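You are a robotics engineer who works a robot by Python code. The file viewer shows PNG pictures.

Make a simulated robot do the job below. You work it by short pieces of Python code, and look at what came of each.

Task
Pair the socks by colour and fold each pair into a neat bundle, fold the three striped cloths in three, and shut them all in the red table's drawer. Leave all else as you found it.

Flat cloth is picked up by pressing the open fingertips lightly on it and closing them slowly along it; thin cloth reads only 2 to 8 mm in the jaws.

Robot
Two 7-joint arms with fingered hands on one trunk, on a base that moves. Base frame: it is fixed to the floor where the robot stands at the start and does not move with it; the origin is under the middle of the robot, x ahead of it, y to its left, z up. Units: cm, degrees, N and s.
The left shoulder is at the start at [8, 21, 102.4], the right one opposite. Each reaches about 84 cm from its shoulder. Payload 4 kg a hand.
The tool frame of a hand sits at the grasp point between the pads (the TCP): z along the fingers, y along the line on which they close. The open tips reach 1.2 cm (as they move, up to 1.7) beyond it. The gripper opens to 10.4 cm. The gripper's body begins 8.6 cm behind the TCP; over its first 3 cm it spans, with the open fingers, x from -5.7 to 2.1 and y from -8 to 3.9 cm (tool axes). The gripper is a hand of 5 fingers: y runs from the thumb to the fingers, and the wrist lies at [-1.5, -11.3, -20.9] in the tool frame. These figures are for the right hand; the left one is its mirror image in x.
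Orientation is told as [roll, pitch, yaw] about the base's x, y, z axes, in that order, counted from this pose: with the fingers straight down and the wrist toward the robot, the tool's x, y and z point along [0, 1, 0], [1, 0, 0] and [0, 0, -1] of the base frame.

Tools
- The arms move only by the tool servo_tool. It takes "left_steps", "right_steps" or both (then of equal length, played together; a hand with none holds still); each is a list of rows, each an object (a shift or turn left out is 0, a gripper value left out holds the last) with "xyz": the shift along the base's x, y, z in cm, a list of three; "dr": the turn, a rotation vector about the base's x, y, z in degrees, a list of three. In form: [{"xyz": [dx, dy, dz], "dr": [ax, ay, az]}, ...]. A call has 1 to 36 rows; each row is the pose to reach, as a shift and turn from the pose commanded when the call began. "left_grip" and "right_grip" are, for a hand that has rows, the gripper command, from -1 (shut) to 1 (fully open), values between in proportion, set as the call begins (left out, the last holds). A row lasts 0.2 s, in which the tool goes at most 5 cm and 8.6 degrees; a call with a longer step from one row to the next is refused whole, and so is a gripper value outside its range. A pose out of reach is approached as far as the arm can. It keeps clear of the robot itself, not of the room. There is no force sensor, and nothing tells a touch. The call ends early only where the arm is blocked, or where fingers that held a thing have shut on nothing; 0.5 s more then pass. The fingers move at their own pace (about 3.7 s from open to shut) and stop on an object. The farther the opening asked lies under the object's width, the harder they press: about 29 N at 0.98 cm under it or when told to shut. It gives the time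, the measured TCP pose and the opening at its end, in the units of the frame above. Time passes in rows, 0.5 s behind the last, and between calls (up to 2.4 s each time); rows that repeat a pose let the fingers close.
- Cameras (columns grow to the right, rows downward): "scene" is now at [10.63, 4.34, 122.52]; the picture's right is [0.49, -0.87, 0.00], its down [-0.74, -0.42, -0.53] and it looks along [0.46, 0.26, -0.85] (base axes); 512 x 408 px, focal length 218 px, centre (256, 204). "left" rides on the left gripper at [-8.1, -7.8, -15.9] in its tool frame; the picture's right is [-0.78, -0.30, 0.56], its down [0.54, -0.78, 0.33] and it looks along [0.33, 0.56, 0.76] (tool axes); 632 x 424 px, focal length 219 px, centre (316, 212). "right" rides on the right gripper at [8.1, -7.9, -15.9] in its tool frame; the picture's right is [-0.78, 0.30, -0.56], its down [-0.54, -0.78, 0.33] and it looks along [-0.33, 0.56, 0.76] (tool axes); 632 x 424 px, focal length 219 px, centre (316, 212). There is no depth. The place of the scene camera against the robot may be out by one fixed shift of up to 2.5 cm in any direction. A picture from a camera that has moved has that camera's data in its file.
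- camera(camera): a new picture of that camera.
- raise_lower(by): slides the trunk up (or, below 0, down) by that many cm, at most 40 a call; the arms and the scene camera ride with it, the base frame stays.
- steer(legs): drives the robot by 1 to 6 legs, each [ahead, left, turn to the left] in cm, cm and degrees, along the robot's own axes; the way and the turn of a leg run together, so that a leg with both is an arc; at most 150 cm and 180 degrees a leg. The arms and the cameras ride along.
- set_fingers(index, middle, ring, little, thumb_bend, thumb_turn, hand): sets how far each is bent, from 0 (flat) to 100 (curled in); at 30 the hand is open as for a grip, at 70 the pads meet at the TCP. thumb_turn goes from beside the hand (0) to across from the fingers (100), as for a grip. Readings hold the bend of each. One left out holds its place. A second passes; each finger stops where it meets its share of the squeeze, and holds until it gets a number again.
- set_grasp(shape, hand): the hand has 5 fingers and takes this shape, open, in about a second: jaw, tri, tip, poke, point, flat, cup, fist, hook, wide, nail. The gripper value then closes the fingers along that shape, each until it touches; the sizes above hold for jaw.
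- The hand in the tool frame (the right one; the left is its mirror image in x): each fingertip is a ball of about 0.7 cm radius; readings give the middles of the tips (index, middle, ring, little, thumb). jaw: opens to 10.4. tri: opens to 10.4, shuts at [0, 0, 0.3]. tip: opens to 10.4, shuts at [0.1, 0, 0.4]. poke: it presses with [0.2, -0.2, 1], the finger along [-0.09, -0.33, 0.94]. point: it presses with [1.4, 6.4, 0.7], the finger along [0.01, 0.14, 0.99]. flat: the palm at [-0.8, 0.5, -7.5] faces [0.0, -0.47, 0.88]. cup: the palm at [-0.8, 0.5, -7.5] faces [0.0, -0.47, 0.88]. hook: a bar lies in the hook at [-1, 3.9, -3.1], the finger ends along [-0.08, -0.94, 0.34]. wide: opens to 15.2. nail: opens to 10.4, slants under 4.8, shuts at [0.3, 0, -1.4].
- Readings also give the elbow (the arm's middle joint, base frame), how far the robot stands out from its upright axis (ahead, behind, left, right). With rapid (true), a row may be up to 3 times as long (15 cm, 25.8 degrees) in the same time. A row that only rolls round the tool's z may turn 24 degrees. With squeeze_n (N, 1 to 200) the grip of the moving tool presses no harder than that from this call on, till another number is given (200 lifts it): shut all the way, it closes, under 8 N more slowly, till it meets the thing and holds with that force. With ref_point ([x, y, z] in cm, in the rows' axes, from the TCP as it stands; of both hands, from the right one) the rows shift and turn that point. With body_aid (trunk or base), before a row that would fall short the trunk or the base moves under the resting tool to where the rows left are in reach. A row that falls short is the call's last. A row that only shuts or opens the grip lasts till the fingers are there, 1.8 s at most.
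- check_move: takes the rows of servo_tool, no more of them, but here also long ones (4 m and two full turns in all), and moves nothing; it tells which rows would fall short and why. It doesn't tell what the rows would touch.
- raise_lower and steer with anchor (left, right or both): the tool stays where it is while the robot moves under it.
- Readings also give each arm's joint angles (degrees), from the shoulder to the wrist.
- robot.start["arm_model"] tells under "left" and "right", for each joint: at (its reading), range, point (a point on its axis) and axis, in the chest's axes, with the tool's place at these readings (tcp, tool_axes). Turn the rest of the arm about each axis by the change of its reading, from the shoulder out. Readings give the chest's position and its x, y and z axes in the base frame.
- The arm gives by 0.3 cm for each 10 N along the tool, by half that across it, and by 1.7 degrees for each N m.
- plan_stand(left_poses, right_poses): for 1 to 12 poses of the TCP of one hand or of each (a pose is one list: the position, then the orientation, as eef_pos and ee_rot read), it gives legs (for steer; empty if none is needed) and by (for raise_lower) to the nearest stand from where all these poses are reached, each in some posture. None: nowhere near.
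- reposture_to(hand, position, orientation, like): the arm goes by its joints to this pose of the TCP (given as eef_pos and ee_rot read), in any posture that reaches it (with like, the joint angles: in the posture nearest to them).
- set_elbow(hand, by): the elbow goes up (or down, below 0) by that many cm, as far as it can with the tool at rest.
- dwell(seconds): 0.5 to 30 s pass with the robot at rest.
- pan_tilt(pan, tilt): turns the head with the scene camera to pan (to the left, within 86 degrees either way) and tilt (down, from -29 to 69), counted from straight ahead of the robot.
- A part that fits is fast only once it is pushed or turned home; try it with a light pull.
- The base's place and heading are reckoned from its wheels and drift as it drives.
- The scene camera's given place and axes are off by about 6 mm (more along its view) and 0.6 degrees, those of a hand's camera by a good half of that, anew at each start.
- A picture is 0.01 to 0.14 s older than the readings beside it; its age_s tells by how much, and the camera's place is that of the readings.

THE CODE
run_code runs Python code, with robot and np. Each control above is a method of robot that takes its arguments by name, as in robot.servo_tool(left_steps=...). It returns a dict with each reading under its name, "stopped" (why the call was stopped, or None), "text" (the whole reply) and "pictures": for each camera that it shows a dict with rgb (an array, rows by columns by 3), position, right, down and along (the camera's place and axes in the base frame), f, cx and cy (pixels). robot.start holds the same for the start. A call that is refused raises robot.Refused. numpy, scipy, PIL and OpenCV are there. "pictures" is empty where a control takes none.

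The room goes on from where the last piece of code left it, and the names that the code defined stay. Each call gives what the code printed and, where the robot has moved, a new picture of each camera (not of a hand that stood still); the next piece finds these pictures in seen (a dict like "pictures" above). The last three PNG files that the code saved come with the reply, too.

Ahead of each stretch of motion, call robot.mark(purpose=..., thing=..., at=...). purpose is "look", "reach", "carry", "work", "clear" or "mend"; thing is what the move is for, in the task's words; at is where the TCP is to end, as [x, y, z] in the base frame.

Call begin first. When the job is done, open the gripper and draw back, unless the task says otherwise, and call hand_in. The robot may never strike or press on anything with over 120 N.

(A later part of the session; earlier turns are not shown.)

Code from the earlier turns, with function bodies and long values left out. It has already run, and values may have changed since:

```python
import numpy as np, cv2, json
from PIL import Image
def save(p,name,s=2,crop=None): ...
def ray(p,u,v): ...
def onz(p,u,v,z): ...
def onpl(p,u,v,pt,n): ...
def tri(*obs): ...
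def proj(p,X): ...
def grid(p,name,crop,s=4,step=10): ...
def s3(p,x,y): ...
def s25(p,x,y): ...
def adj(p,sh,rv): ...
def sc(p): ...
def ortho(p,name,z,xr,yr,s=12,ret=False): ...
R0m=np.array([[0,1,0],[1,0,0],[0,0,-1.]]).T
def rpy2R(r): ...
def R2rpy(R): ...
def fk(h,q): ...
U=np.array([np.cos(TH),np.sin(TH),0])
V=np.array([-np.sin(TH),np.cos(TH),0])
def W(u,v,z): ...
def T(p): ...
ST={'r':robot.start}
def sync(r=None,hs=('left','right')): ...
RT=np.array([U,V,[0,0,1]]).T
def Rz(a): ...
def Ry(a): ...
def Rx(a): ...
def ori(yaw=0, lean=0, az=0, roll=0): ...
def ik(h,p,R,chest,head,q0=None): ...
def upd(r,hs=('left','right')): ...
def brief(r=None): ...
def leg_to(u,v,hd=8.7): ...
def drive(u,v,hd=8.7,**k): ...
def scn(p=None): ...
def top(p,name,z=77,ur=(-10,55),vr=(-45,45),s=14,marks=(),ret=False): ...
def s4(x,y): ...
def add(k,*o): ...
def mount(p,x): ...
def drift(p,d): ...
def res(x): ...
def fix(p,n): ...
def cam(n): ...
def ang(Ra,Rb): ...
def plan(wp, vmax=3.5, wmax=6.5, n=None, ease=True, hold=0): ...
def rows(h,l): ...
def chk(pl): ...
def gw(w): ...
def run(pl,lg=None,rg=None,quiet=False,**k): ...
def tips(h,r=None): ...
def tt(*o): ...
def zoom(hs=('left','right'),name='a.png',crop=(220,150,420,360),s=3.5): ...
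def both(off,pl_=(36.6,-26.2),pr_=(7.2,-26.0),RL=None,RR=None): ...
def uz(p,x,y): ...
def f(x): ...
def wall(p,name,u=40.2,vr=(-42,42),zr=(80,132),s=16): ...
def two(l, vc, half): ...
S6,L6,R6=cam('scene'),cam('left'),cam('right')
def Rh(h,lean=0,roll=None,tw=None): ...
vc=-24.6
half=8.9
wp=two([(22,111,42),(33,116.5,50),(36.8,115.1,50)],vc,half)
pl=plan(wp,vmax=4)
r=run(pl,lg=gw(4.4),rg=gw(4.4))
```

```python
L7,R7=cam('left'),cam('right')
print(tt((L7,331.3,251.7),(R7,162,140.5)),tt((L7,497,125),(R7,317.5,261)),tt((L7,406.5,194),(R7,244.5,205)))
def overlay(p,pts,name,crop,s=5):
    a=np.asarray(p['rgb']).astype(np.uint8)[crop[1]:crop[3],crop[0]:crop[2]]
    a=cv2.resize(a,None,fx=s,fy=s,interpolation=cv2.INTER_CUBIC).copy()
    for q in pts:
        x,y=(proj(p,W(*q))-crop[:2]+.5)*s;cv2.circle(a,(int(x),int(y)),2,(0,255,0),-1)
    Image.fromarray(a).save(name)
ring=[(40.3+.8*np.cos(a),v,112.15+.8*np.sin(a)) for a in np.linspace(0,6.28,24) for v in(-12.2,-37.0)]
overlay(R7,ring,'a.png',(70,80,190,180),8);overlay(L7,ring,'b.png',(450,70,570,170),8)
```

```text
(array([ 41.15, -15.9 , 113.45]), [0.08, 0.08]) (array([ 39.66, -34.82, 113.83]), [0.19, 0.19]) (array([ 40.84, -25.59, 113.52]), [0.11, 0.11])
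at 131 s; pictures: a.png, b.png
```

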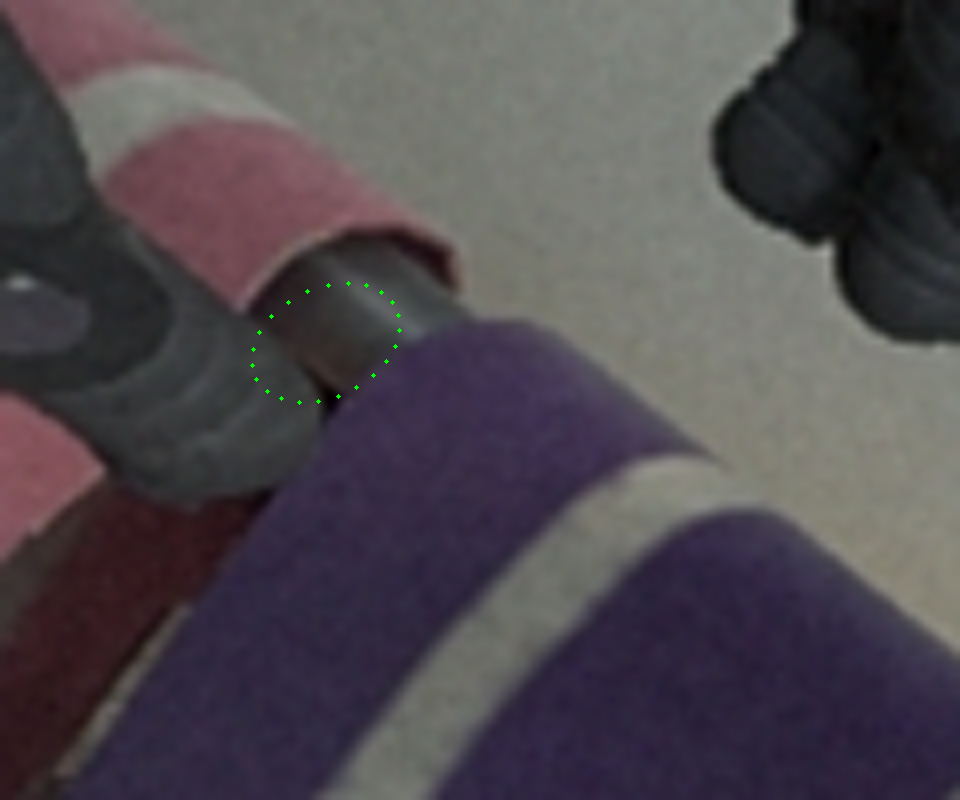

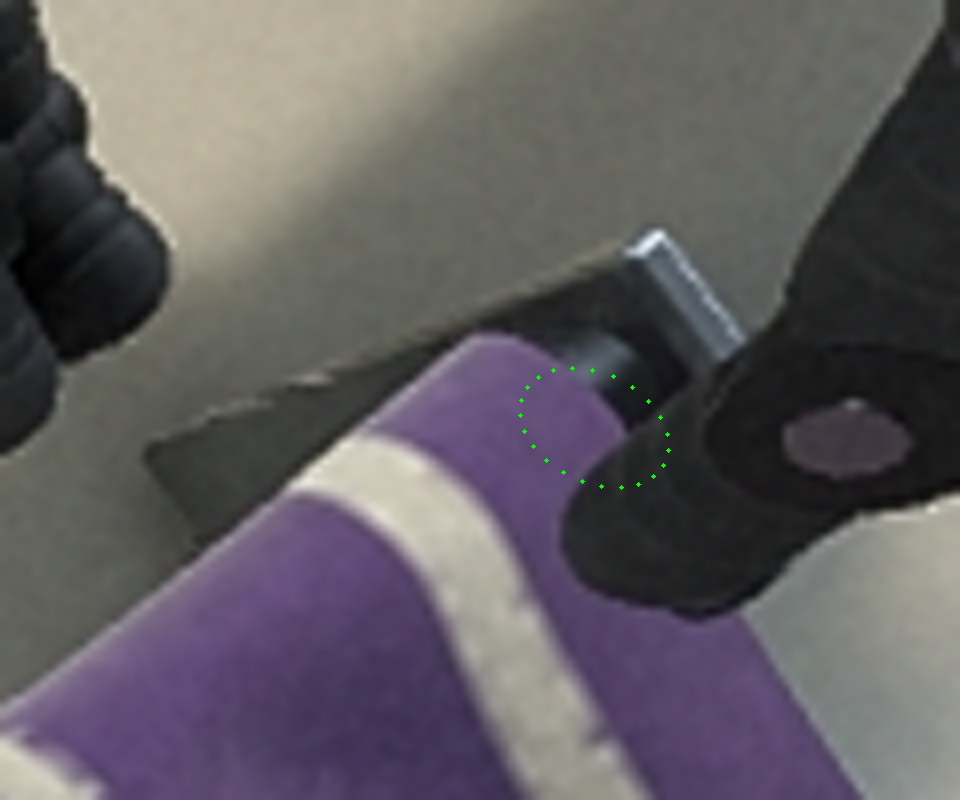

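```python
vc=-25.0
pl=plan({'left':[((40.35,vc+half,112.75),None)],'right':[((40.05,vc-half,112.7),None)]},n=5)
r=run(pl,quiet=True)
pl=plan({'left':[(None,None)],'right':[(None,None)]},n=1,hold=4)
r=run(pl,lg=-1,rg=-1,squeeze_n=8)
print(tips('left')[[0,1,4]],tips('right')[[0,1,4]])
def cross(name='b.png',s=6):
    a=np.asarray(robot.camera(camera='right')['pictures']['right']['rgb']).astype(np.uint8)[30:170,70:230]
    b=np.asarray(robot.camera(camera='left')['pictures']['left']['rgb']).astype(np.uint8)[30:170,402:562]
    Image.fromarray(cv2.resize(np.hstack([a,b]),None,fx=4.5,fy=4.5,interpolation=cv2.INTER_CUBIC)).save(name)
zoom();cross()
```

```text
t 136.1 stopped None base [-36.12 -25.51] 8.5 chest z 116.34
  left [ 40.33 -16.01 112.79] cmd [ 40.35 -16.1  112.75] rpy [  6.5 -49.  -15.3] w 1.16 elb [ -3.   4. 102.] q [ 16.  64. -44.  73.   8. -40.  27.]
  right [ 40.07 -33.81 112.91] cmd [ 40.05 -33.9  112.7 ] rpy [ -6.5 -49.   15.4] w 0.82 elb [ -3. -55. 103.] q [ 16.  65. -46.  73.   7. -41.  31.]
[[ 41.47 -17.19 113.61]
 [ 41.62 -15.5  113.51]
 [ 39.66 -15.77 111.28]] [[ 41.35 -32.47 113.67]
 [ 41.3  -34.4  113.55]
 [ 39.32 -34.01 111.33]]
at 136 s; pictures: scene, right, left, a.png, b.png
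```

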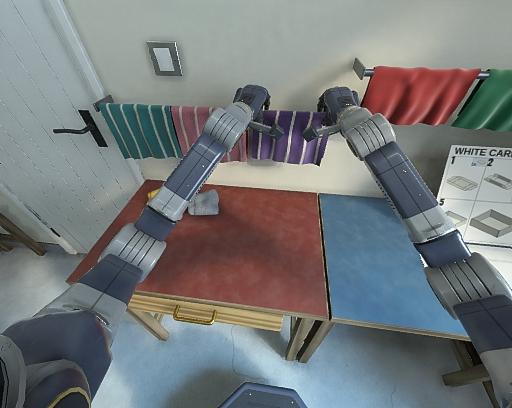

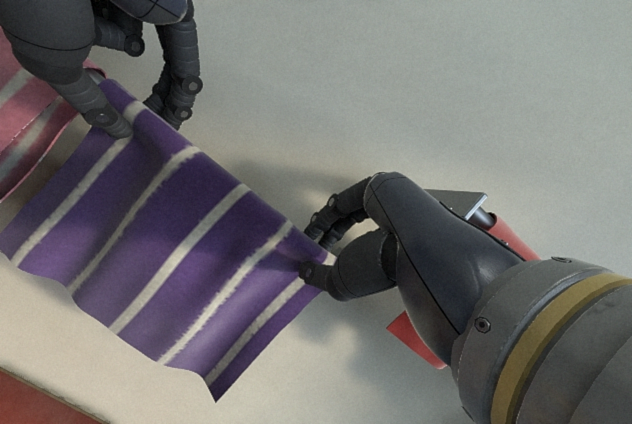

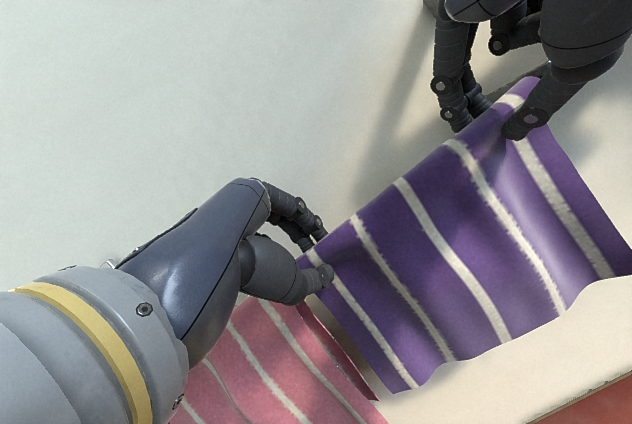

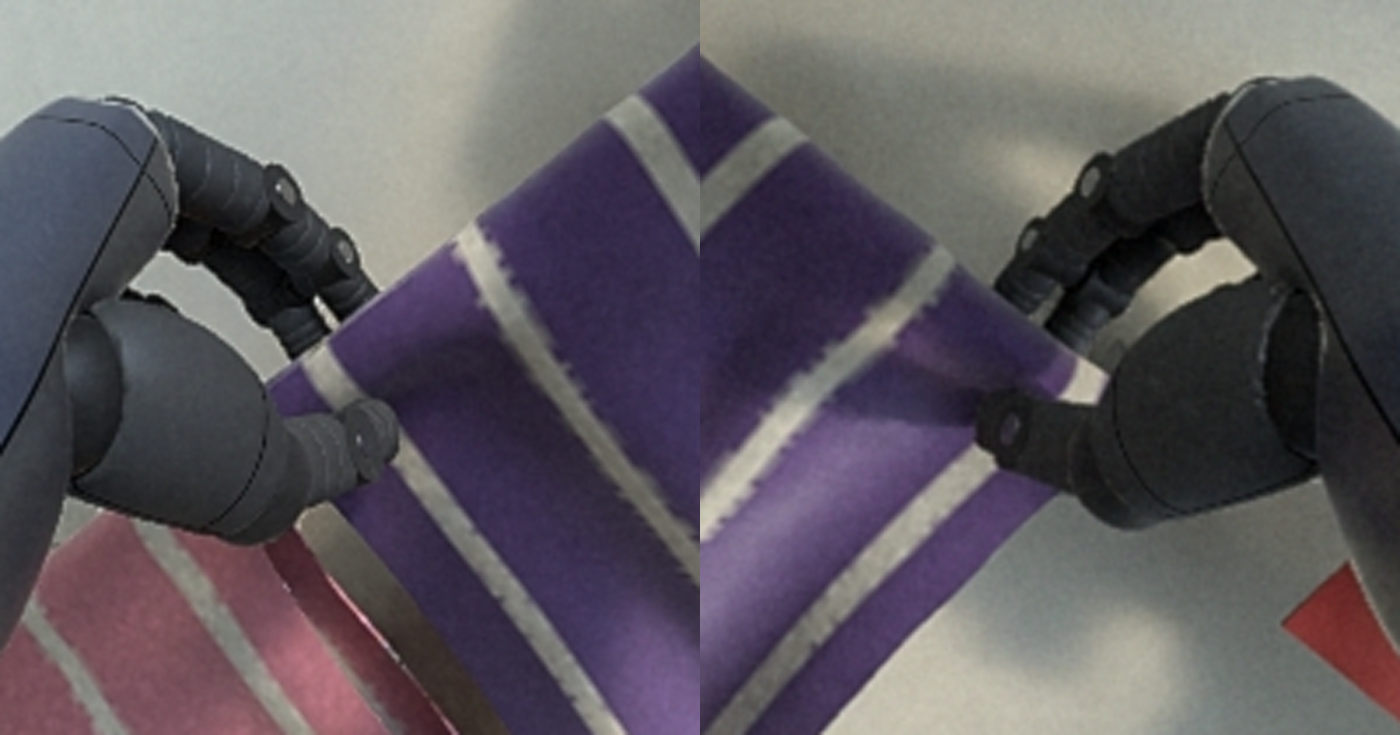

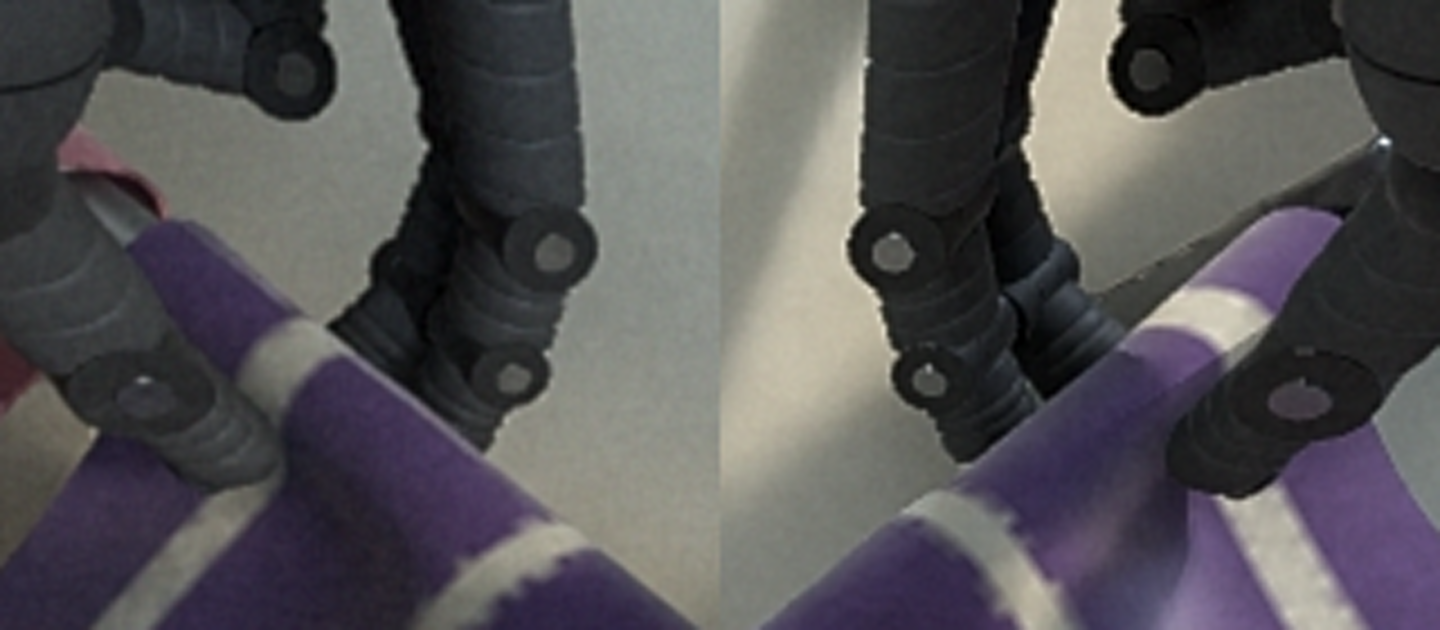

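```python
robot.mark(purpose="work",thing="purple striped cloth",at=list(W(35,-16.1,110)))
pl=plan({'left':[((38.6,vc+half,114.3),None)],'right':[((38.4,vc-half,114.3),None)]},n=8,ease=False,hold=1)
r=run(pl)
print(tips('left')[[0,1,4]],tips('right')[[0,1,4]])
zoom();cross()
```

```text
t 139.1 stopped None base [-36.12 -25.51] 8.5 chest z 116.36
  left [ 38.66 -16.1  114.26] cmd [ 38.6 -16.1 114.3] rpy [  6.7 -48.9 -15.4] w 0.33 elb [ -3.   5. 102.] q [ 17.  64. -43.  78.   9. -44.  27.]
  right [ 38.36 -33.8  114.32] cmd [ 38.4 -33.9 114.3] rpy [ -6.6 -48.8  15.5] w 0.66 elb [ -3. -56. 103.] q [ 18.  66. -47.  78.   8. -45.  32.]
[[ 39.22 -17.1  114.83]
 [ 39.57 -15.33 114.64]
 [ 38.57 -16.19 113.72]] [[ 38.95 -32.76 114.75]
 [ 39.26 -34.53 114.69]
 [ 37.95 -33.84 113.76]]
at 140 s; pictures: scene, right, left, a.png, b.png
```

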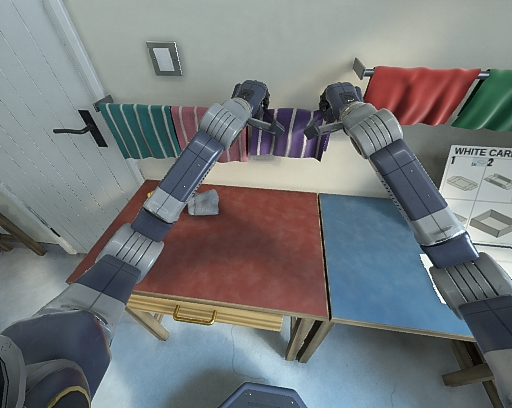

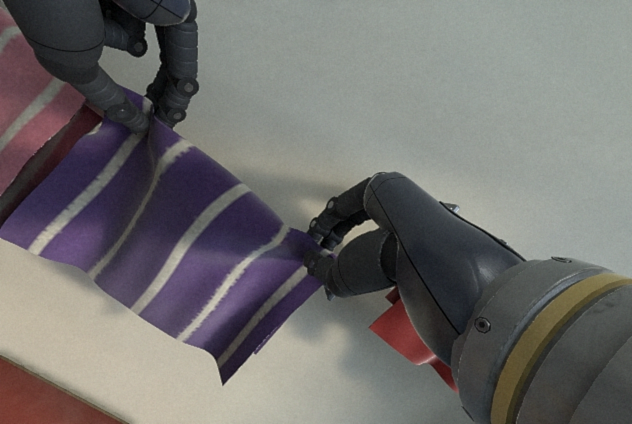

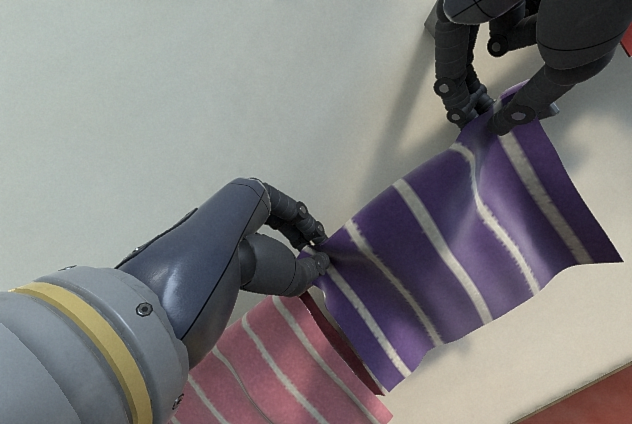

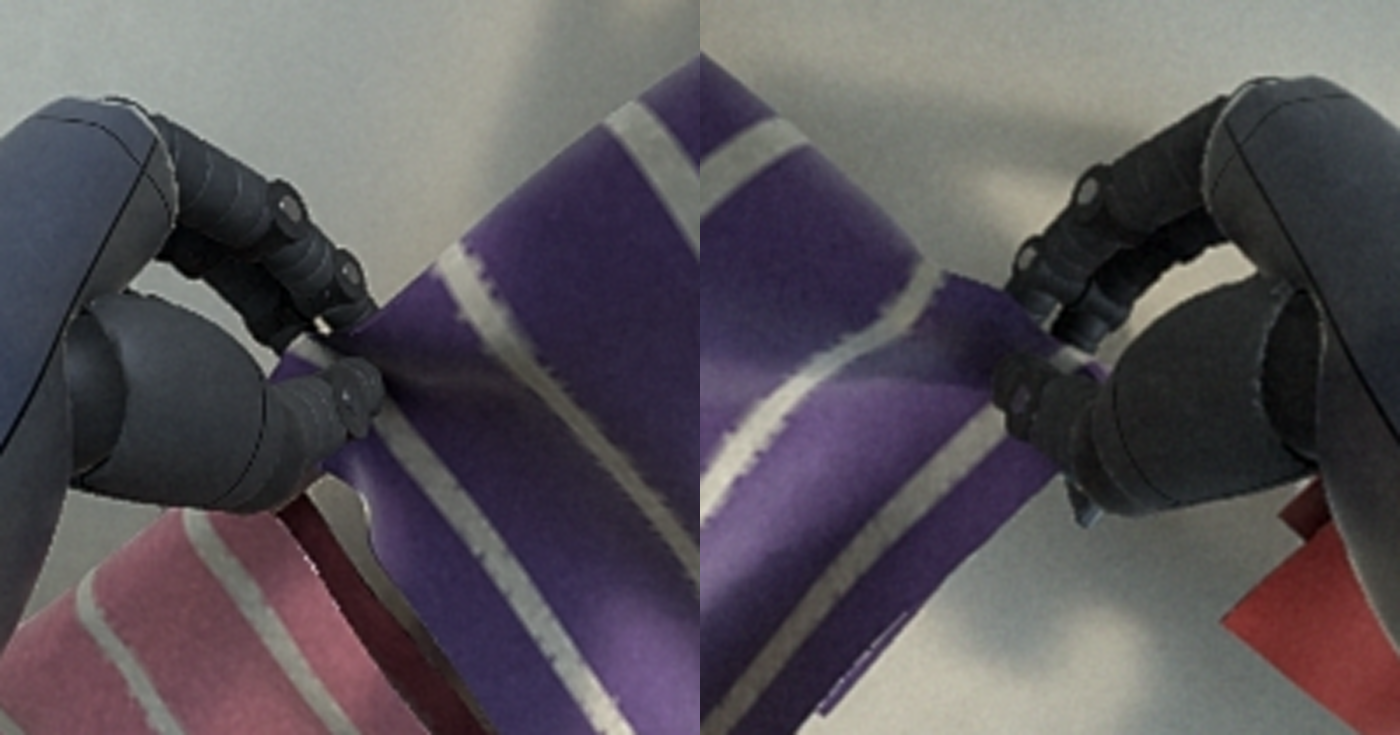

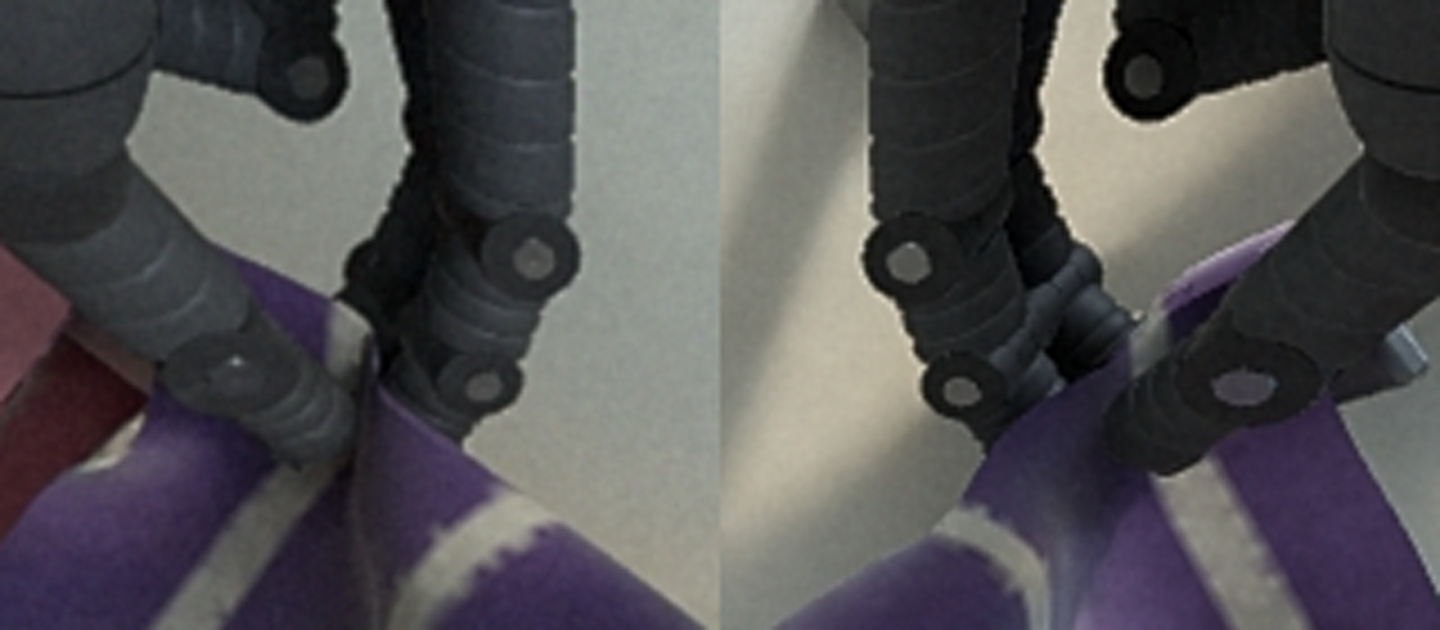

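```python
pl=plan(two([(36.6,113.0,52),(36.2,111.2,54),(36.9,109.9,55)],vc,half),vmax=1.5)
r=run(pl,quiet=True)
pl=plan({'right':[((35.6,vc-half,110.8),None)]},n=6)
r=run(pl,rg=gw(4.4),quiet=True)
pl=plan({'right':[((35.3,vc-half,113.5),Rh('right',52)),((37.2,vc-half,115.2),Rh('right',50))]},vmax=2)
r=run(pl)
S8,L8,R8=cam('scene'),cam('left'),cam('right')
wall(S8,'b.png',39.3,vr=(-45,-5),zr=(80,122),s=20);save(R8,'a.png',2);save(L8,'c.png',2)
```

```text
t 146.0 stopped None base [-36.12 -25.51] 8.5 chest z 116.41
  left [ 36.94 -16.04 109.88] cmd [ 36.9 -16.1 109.9] rpy [  8.5 -53.8 -16.8] w 0.26 elb [-7.  4. 97.] q [ 19.  53. -44.  83.  -3. -36.  31.]
  right [ 37.18 -33.81 115.23] cmd [ 37.2 -33.9 115.2] rpy [ -7.1 -49.   15.5] w 4.36 elb [ -3. -56. 103.] q [ 18.  66. -46.  81.   8. -48.  31.]
at 147 s; pictures: scene, right, left, b.png, a.png, c.png
```

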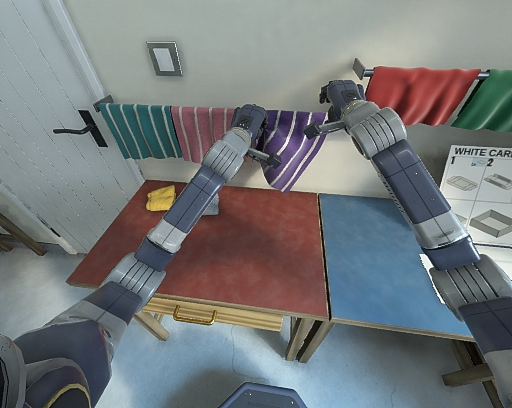

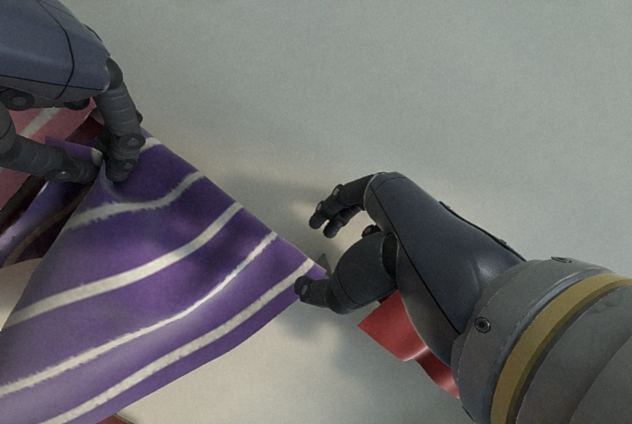

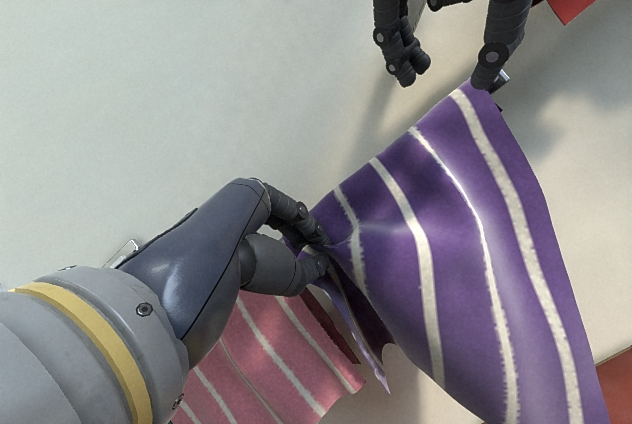

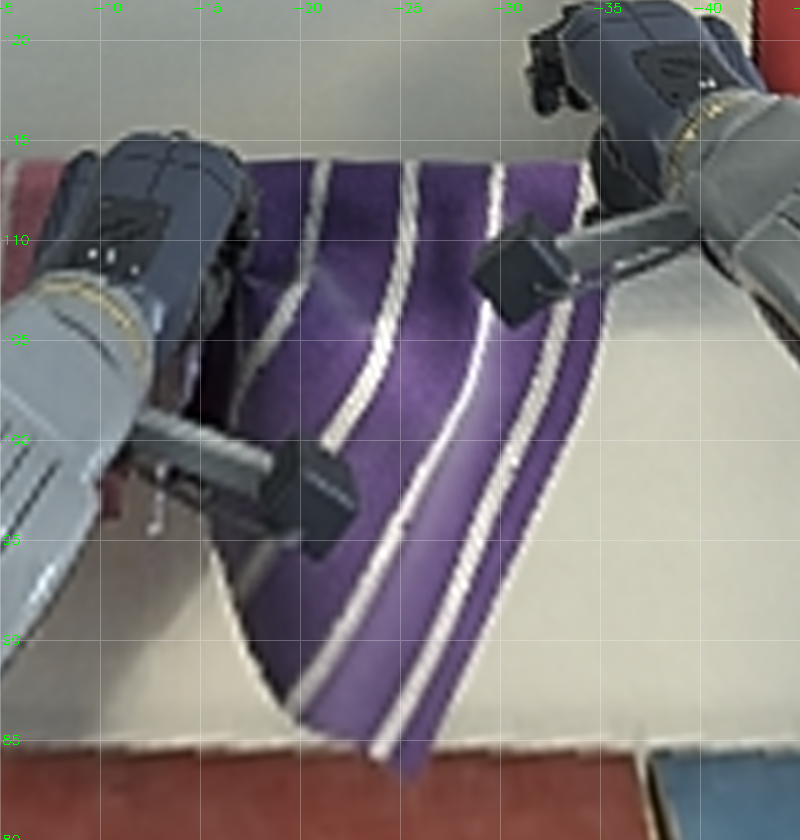

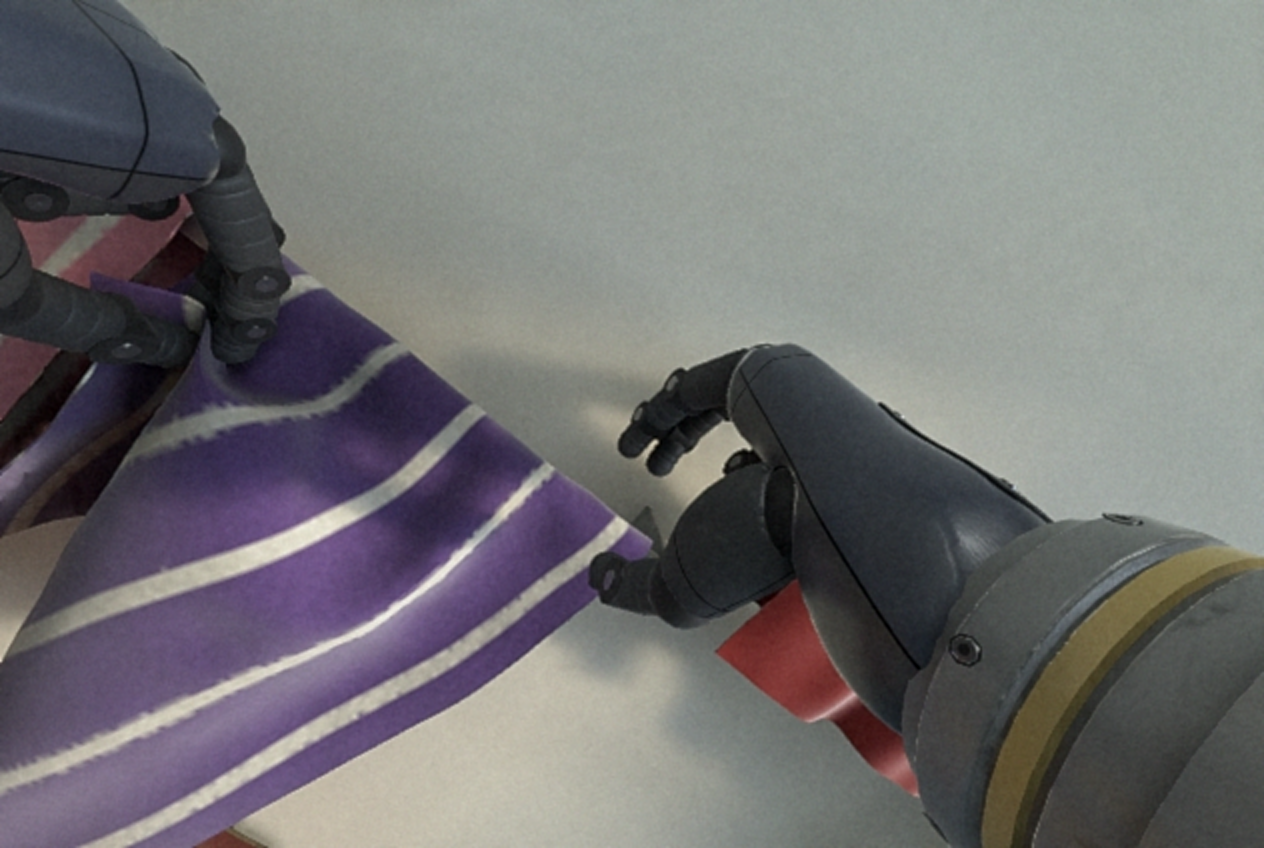

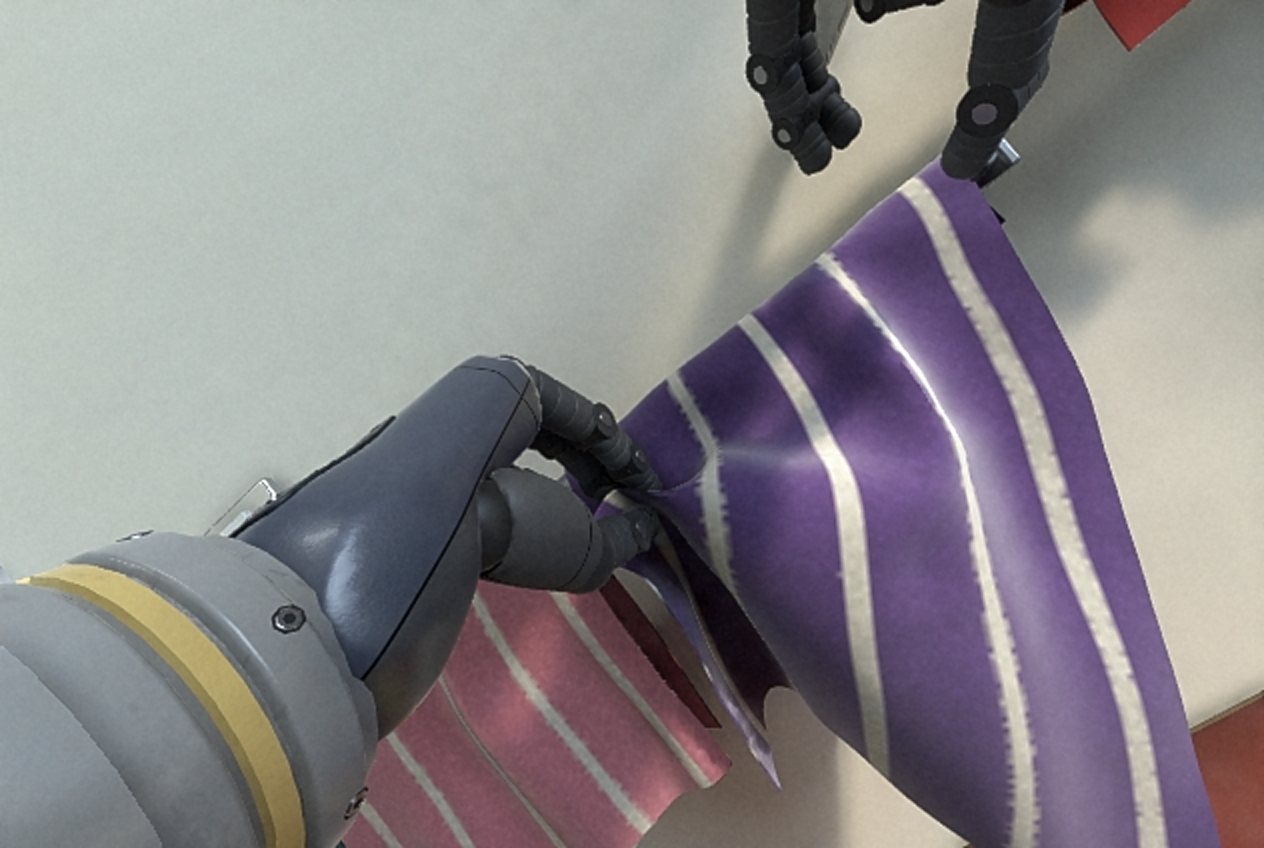

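```python
for u in(41.3,41.7,42.5):print(T(onpl(L8,501.5,110.5,W(u,0,0),U)))
grid(L8,'a.png',(430,50,550,170),8);grid(S8,'b.png',(230,90,350,210),8);grid(R8,'c.png',(0,100,180,300),5)
```

```text
[ 41.3  -37.19 109.36]
[ 41.7  -37.46 109.31]
[ 42.5  -38.   109.22]
at 147 s; pictures: a.png, b.png, c.png
```

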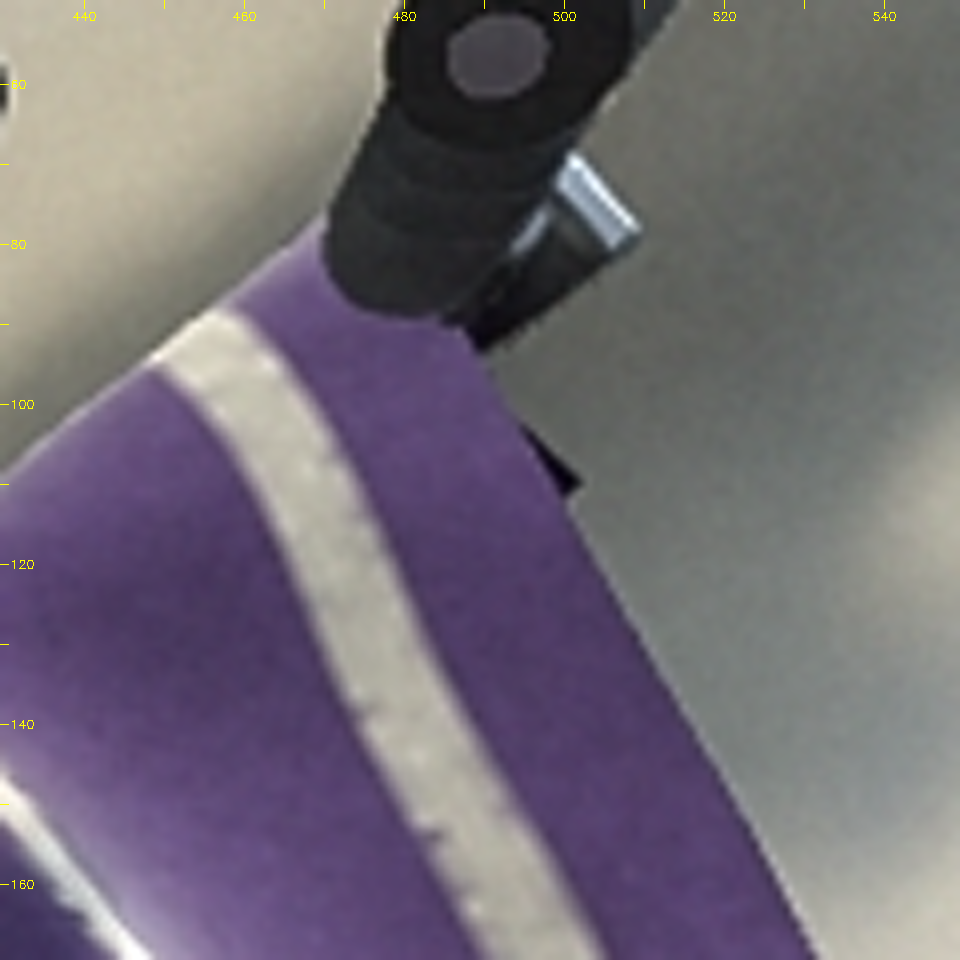

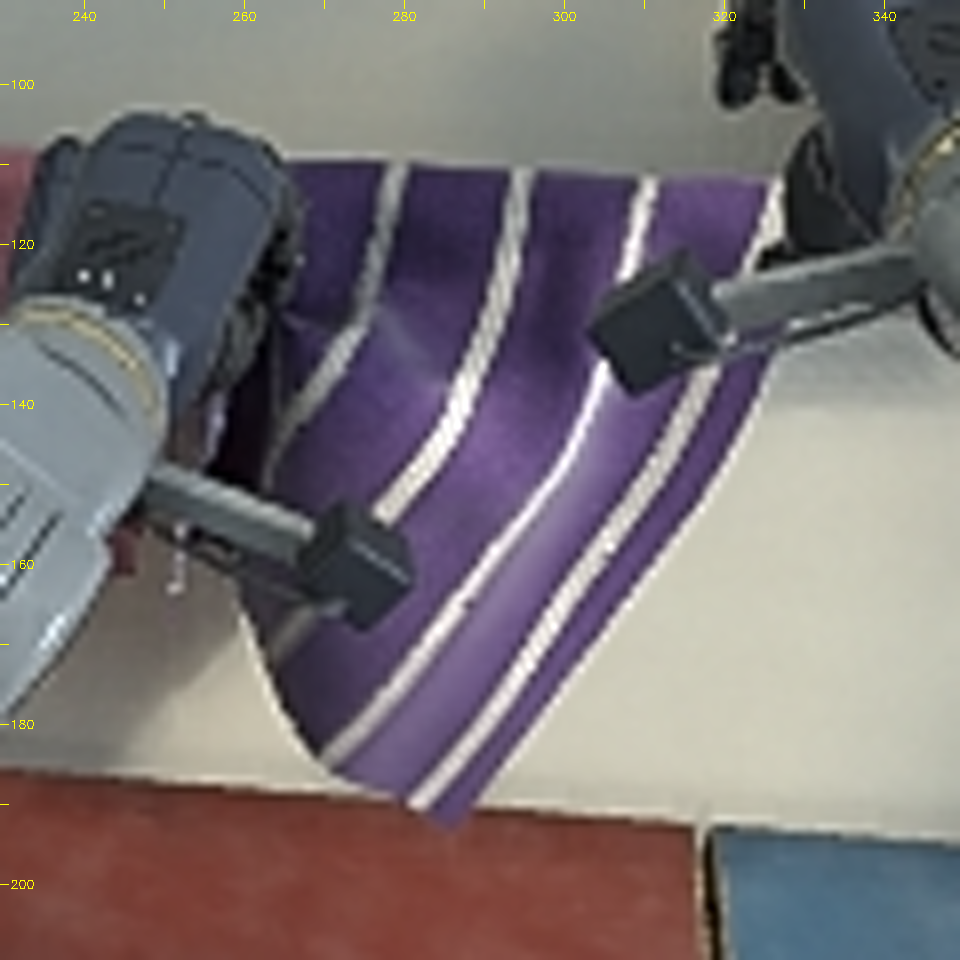

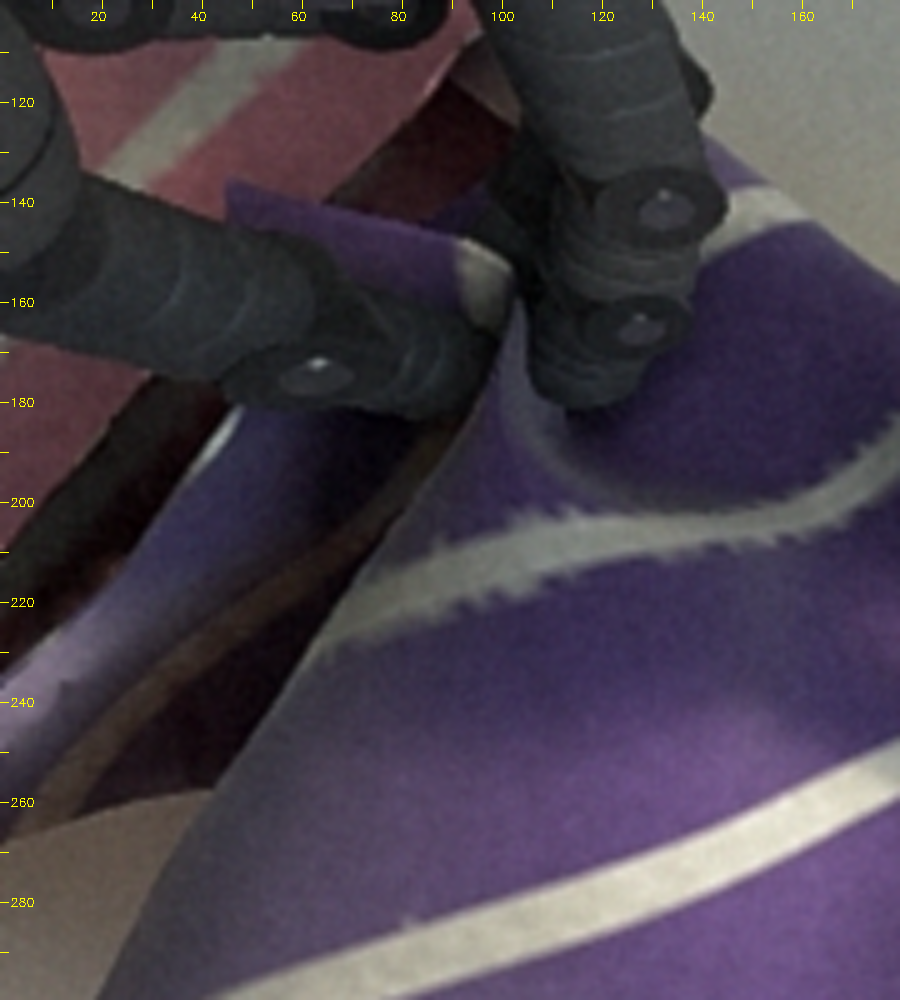

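```python
def toolview(p,h,name,x=0.,yr=(-9,9),zr=(-11,3),s=50,r=None):
    r=r or ST['r'];P=np.array(r[h+'_eef_pos']);R=rpy2R(r[h+'_ee_rot'])
    zs=np.arange(zr[0],zr[1],1/s);ys=np.arange(yr[0],yr[1],1/s)
    A,B=np.meshgrid(zs,ys,indexing='ij');X=P+x*R[:,0]+B[...,None]*R[:,1]+A[...,None]*R[:,2]
    uv=proj(p,X).astype(np.float32)
    a=cv2.remap(np.asarray(p['rgb']).astype(np.uint8),uv[...,0],uv[...,1],cv2.INTER_CUBIC)
    a=np.clip((a/255.)**.6*255,0,255).astype(np.uint8);b=a.copy()
    for z in range(zr[0],zr[1]+1): cv2.line(b,(0,int((z-zr[0])*s)),(a.shape[1],int((z-zr[0])*s)),(255,255,255),1)
    for y in range(yr[0],yr[1]+1): cv2.line(b,(int((y-yr[0])*s),0),(int((y-yr[0])*s),a.shape[0]),(255,255,255),1)
    a=cv2.addWeighted(a,.75,b,.25,0)
    for z in range(zr[0],zr[1]+1): cv2.putText(a,str(z),(2,int((z-zr[0])*s)+4),0,.5,(0,255,0),1)
    for y in range(yr[0],yr[1]+1): cv2.putText(a,str(y),(int((y-yr[0])*s)-6,14),0,.5,(0,255,0),1)
    Image.fromarray(a).save(name)
toolview(R8,'right','a.png',0.7,zr=(-13,3));toolview(R8,'right','b.png',0.0,zr=(-13,3));toolview(L8,'right','c.png',0.5,zr=(-8,6))
print(ST['r']['right_bend'],ST['r']['right_fingertips'])
```

```text
[53.0, 53.0, 95.0, 96.0, 54.0, 100.0] [[0.83, 2.84, 0.41], [-0.93, 2.93, 0.39], [-2.58, -0.65, -5.61], [-3.66, -0.81, -6.17], [0.04, -3.02, 0.35]]
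at 147 s; pictures: a.png, b.png, c.png
```

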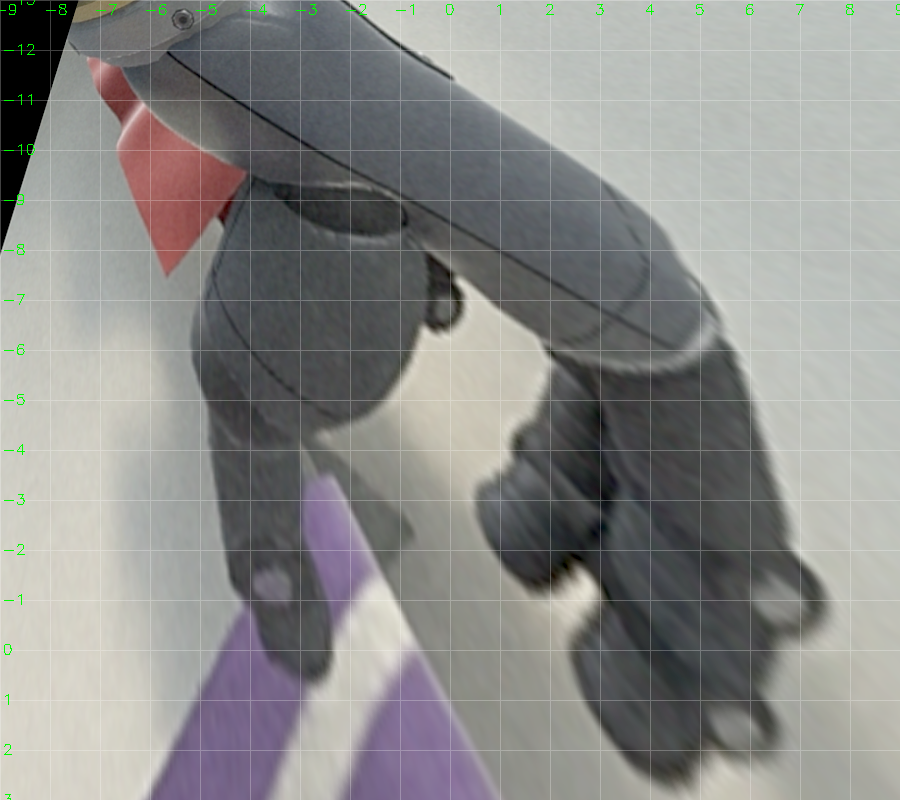

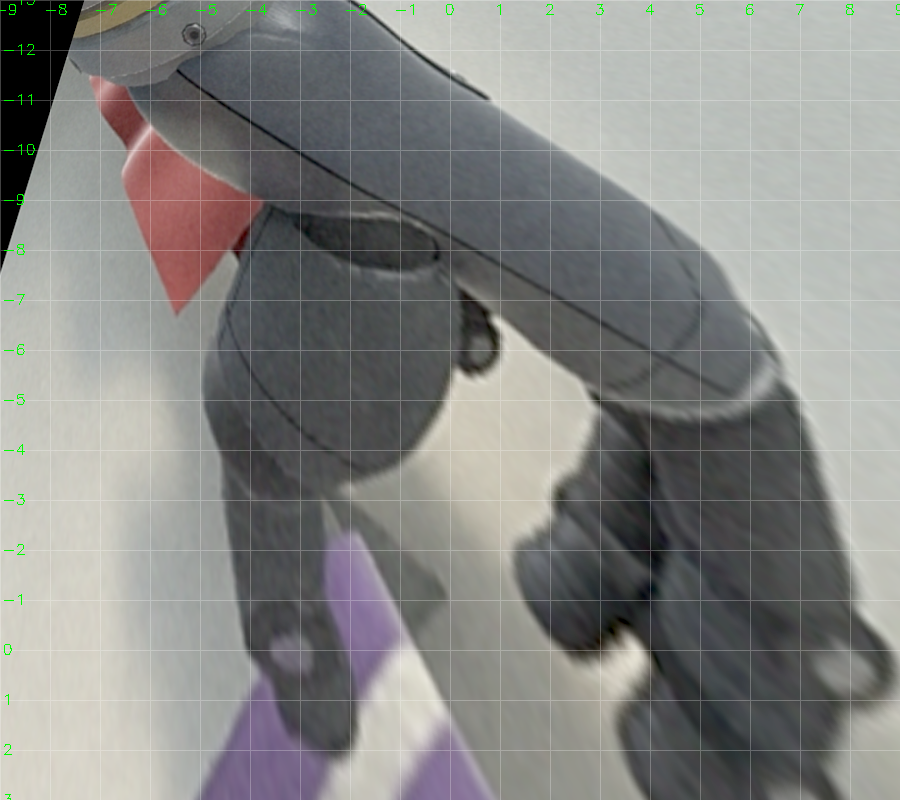

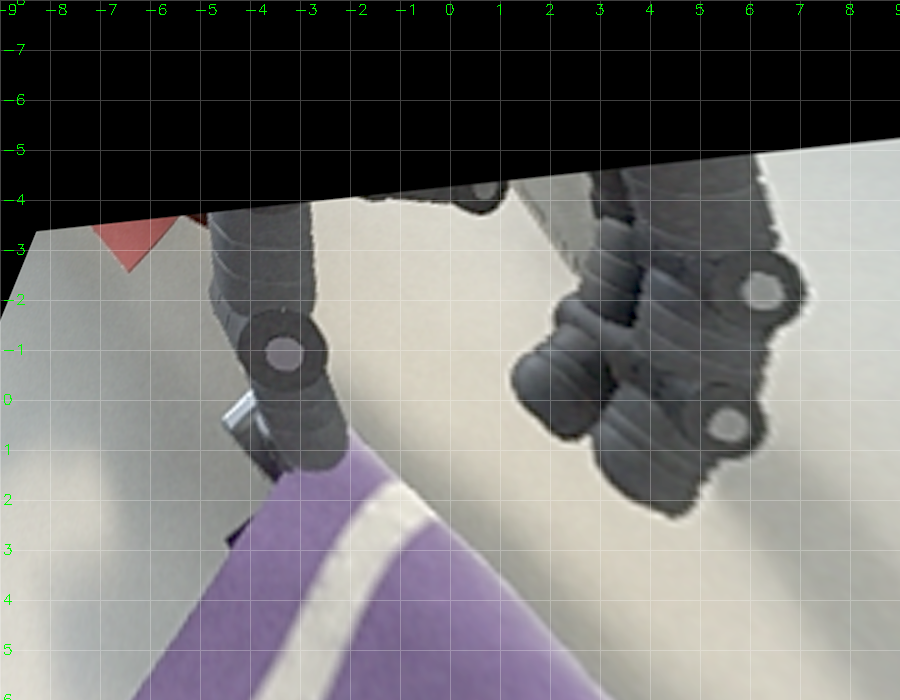

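```python
r=ST['r'];P=np.array(r['right_eef_pos']);R=rpy2R(r['right_ee_rot'])
def fromtool(p,x,yy,zz): return proj(p,P+R@np.array([x,yy,zz]))
pairs={'thumb IP':((-3.55,-1.3),(-3.3,-.95)),'DIP':((5.85,1.45),(5.55,.5)),'PIP':((6.6,-1.05),(6.25,-2.2))}
for k,(a,b) in pairs.items():
    x,e=tri((R8,*fromtool(R8,.7,*a)),(L8,*fromtool(L8,.5,*b)));print(k,R.T@(x-P),e)
print('bar in tool',R.T@(W(40.5,-34,112.4)-P))
grid(R8,'a.png',(280,160,440,330),7)
```

```text
thumb IP [ 0.6  -3.43 -1.03] [0.06, 0.06]
DIP [ 1.42  4.51 -0.22] [0.03, 0.03]
PIP [ 1.66  4.82 -2.9 ] [0.01, 0.01]
bar in tool [-0.54 -0.07  4.33]
at 147 s; pictures: a.png
```

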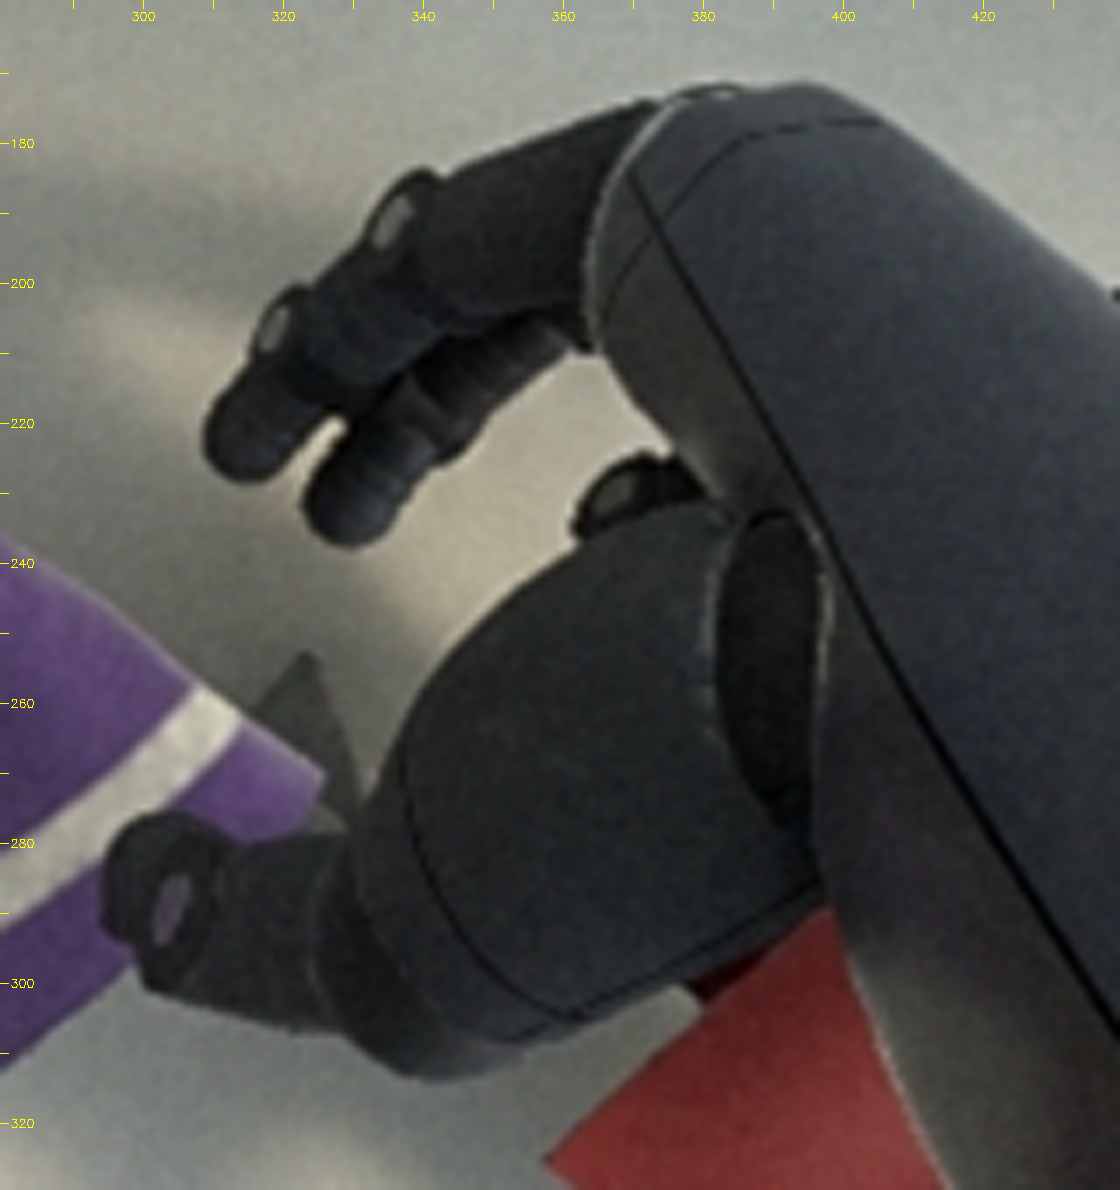

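```python
robot.mark(purpose="mend",thing="purple striped cloth",at=list(W(41,-16.1,115)))
pl=plan({'left':[((36.3,-16.1,112.5),Rh('left',52,7,11)),((38,-16.1,115.2),Rh('left',50,9,12)),((41.2,-16.1,115.3),Rh('left',50,11,12))],
         'right':[((36,-33.3,116),Rh('right',43,8,8)),((35.3,-32.3,116.5),Rh('right',36,11,5)),((35,-31.3,116.5),Rh('right',30,14,3))]},vmax=1.5)
chk(pl)
r=run(pl)
r=robot.set_grasp(shape='jaw',hand='right');ST['r']=r
S9,L9,R9=cam('scene'),cam('left'),cam('right')
wall(S9,'b.png',39.3,vr=(-45,-5),zr=(80,122),s=20);save(R9,'a.png',2);save(L9,'c.png',2)
```

```text
every row is in reach
left fingertips at the last pose, as now bent (base frame): [[89.0, 14.5, 115.7], [89.2, 16.3, 115.6], [83.5, 18.6, 119.5], [83.2, 19.8, 119.7], [88.2, 15.5, 114.8]]
right fingertips at the last pose, as now bent (base frame): [[86.8, 1.1, 117.8], [87.4, -0.6, 117.5], [82.2, -4.6, 120.5], [82.3, -5.9, 120.7], [82.1, -0.8, 114.8]]
t 149.2 stopped None base [-36.12 -25.51] 8.5 chest z 116.34
  left [ 41.25 -16.02 115.34] cmd [ 41.2 -16.1 115.3] rpy [  2.9 -48.8 -18.2] w 0.26 elb [ -2.   6. 105.] q [ 19.  70. -46.  69.  26. -36.  20.]
  right [ 35.   -31.21 116.55] cmd [ 35.  -31.3 116.5] rpy [ 12.3 -29.8   3.5] w 4.36 elb [ -0. -54. 108.] q [ 13.  77. -40.  74.  28. -68.  34.]
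at 151 s; pictures: scene, right, left, b.png, a.png, c.png
```

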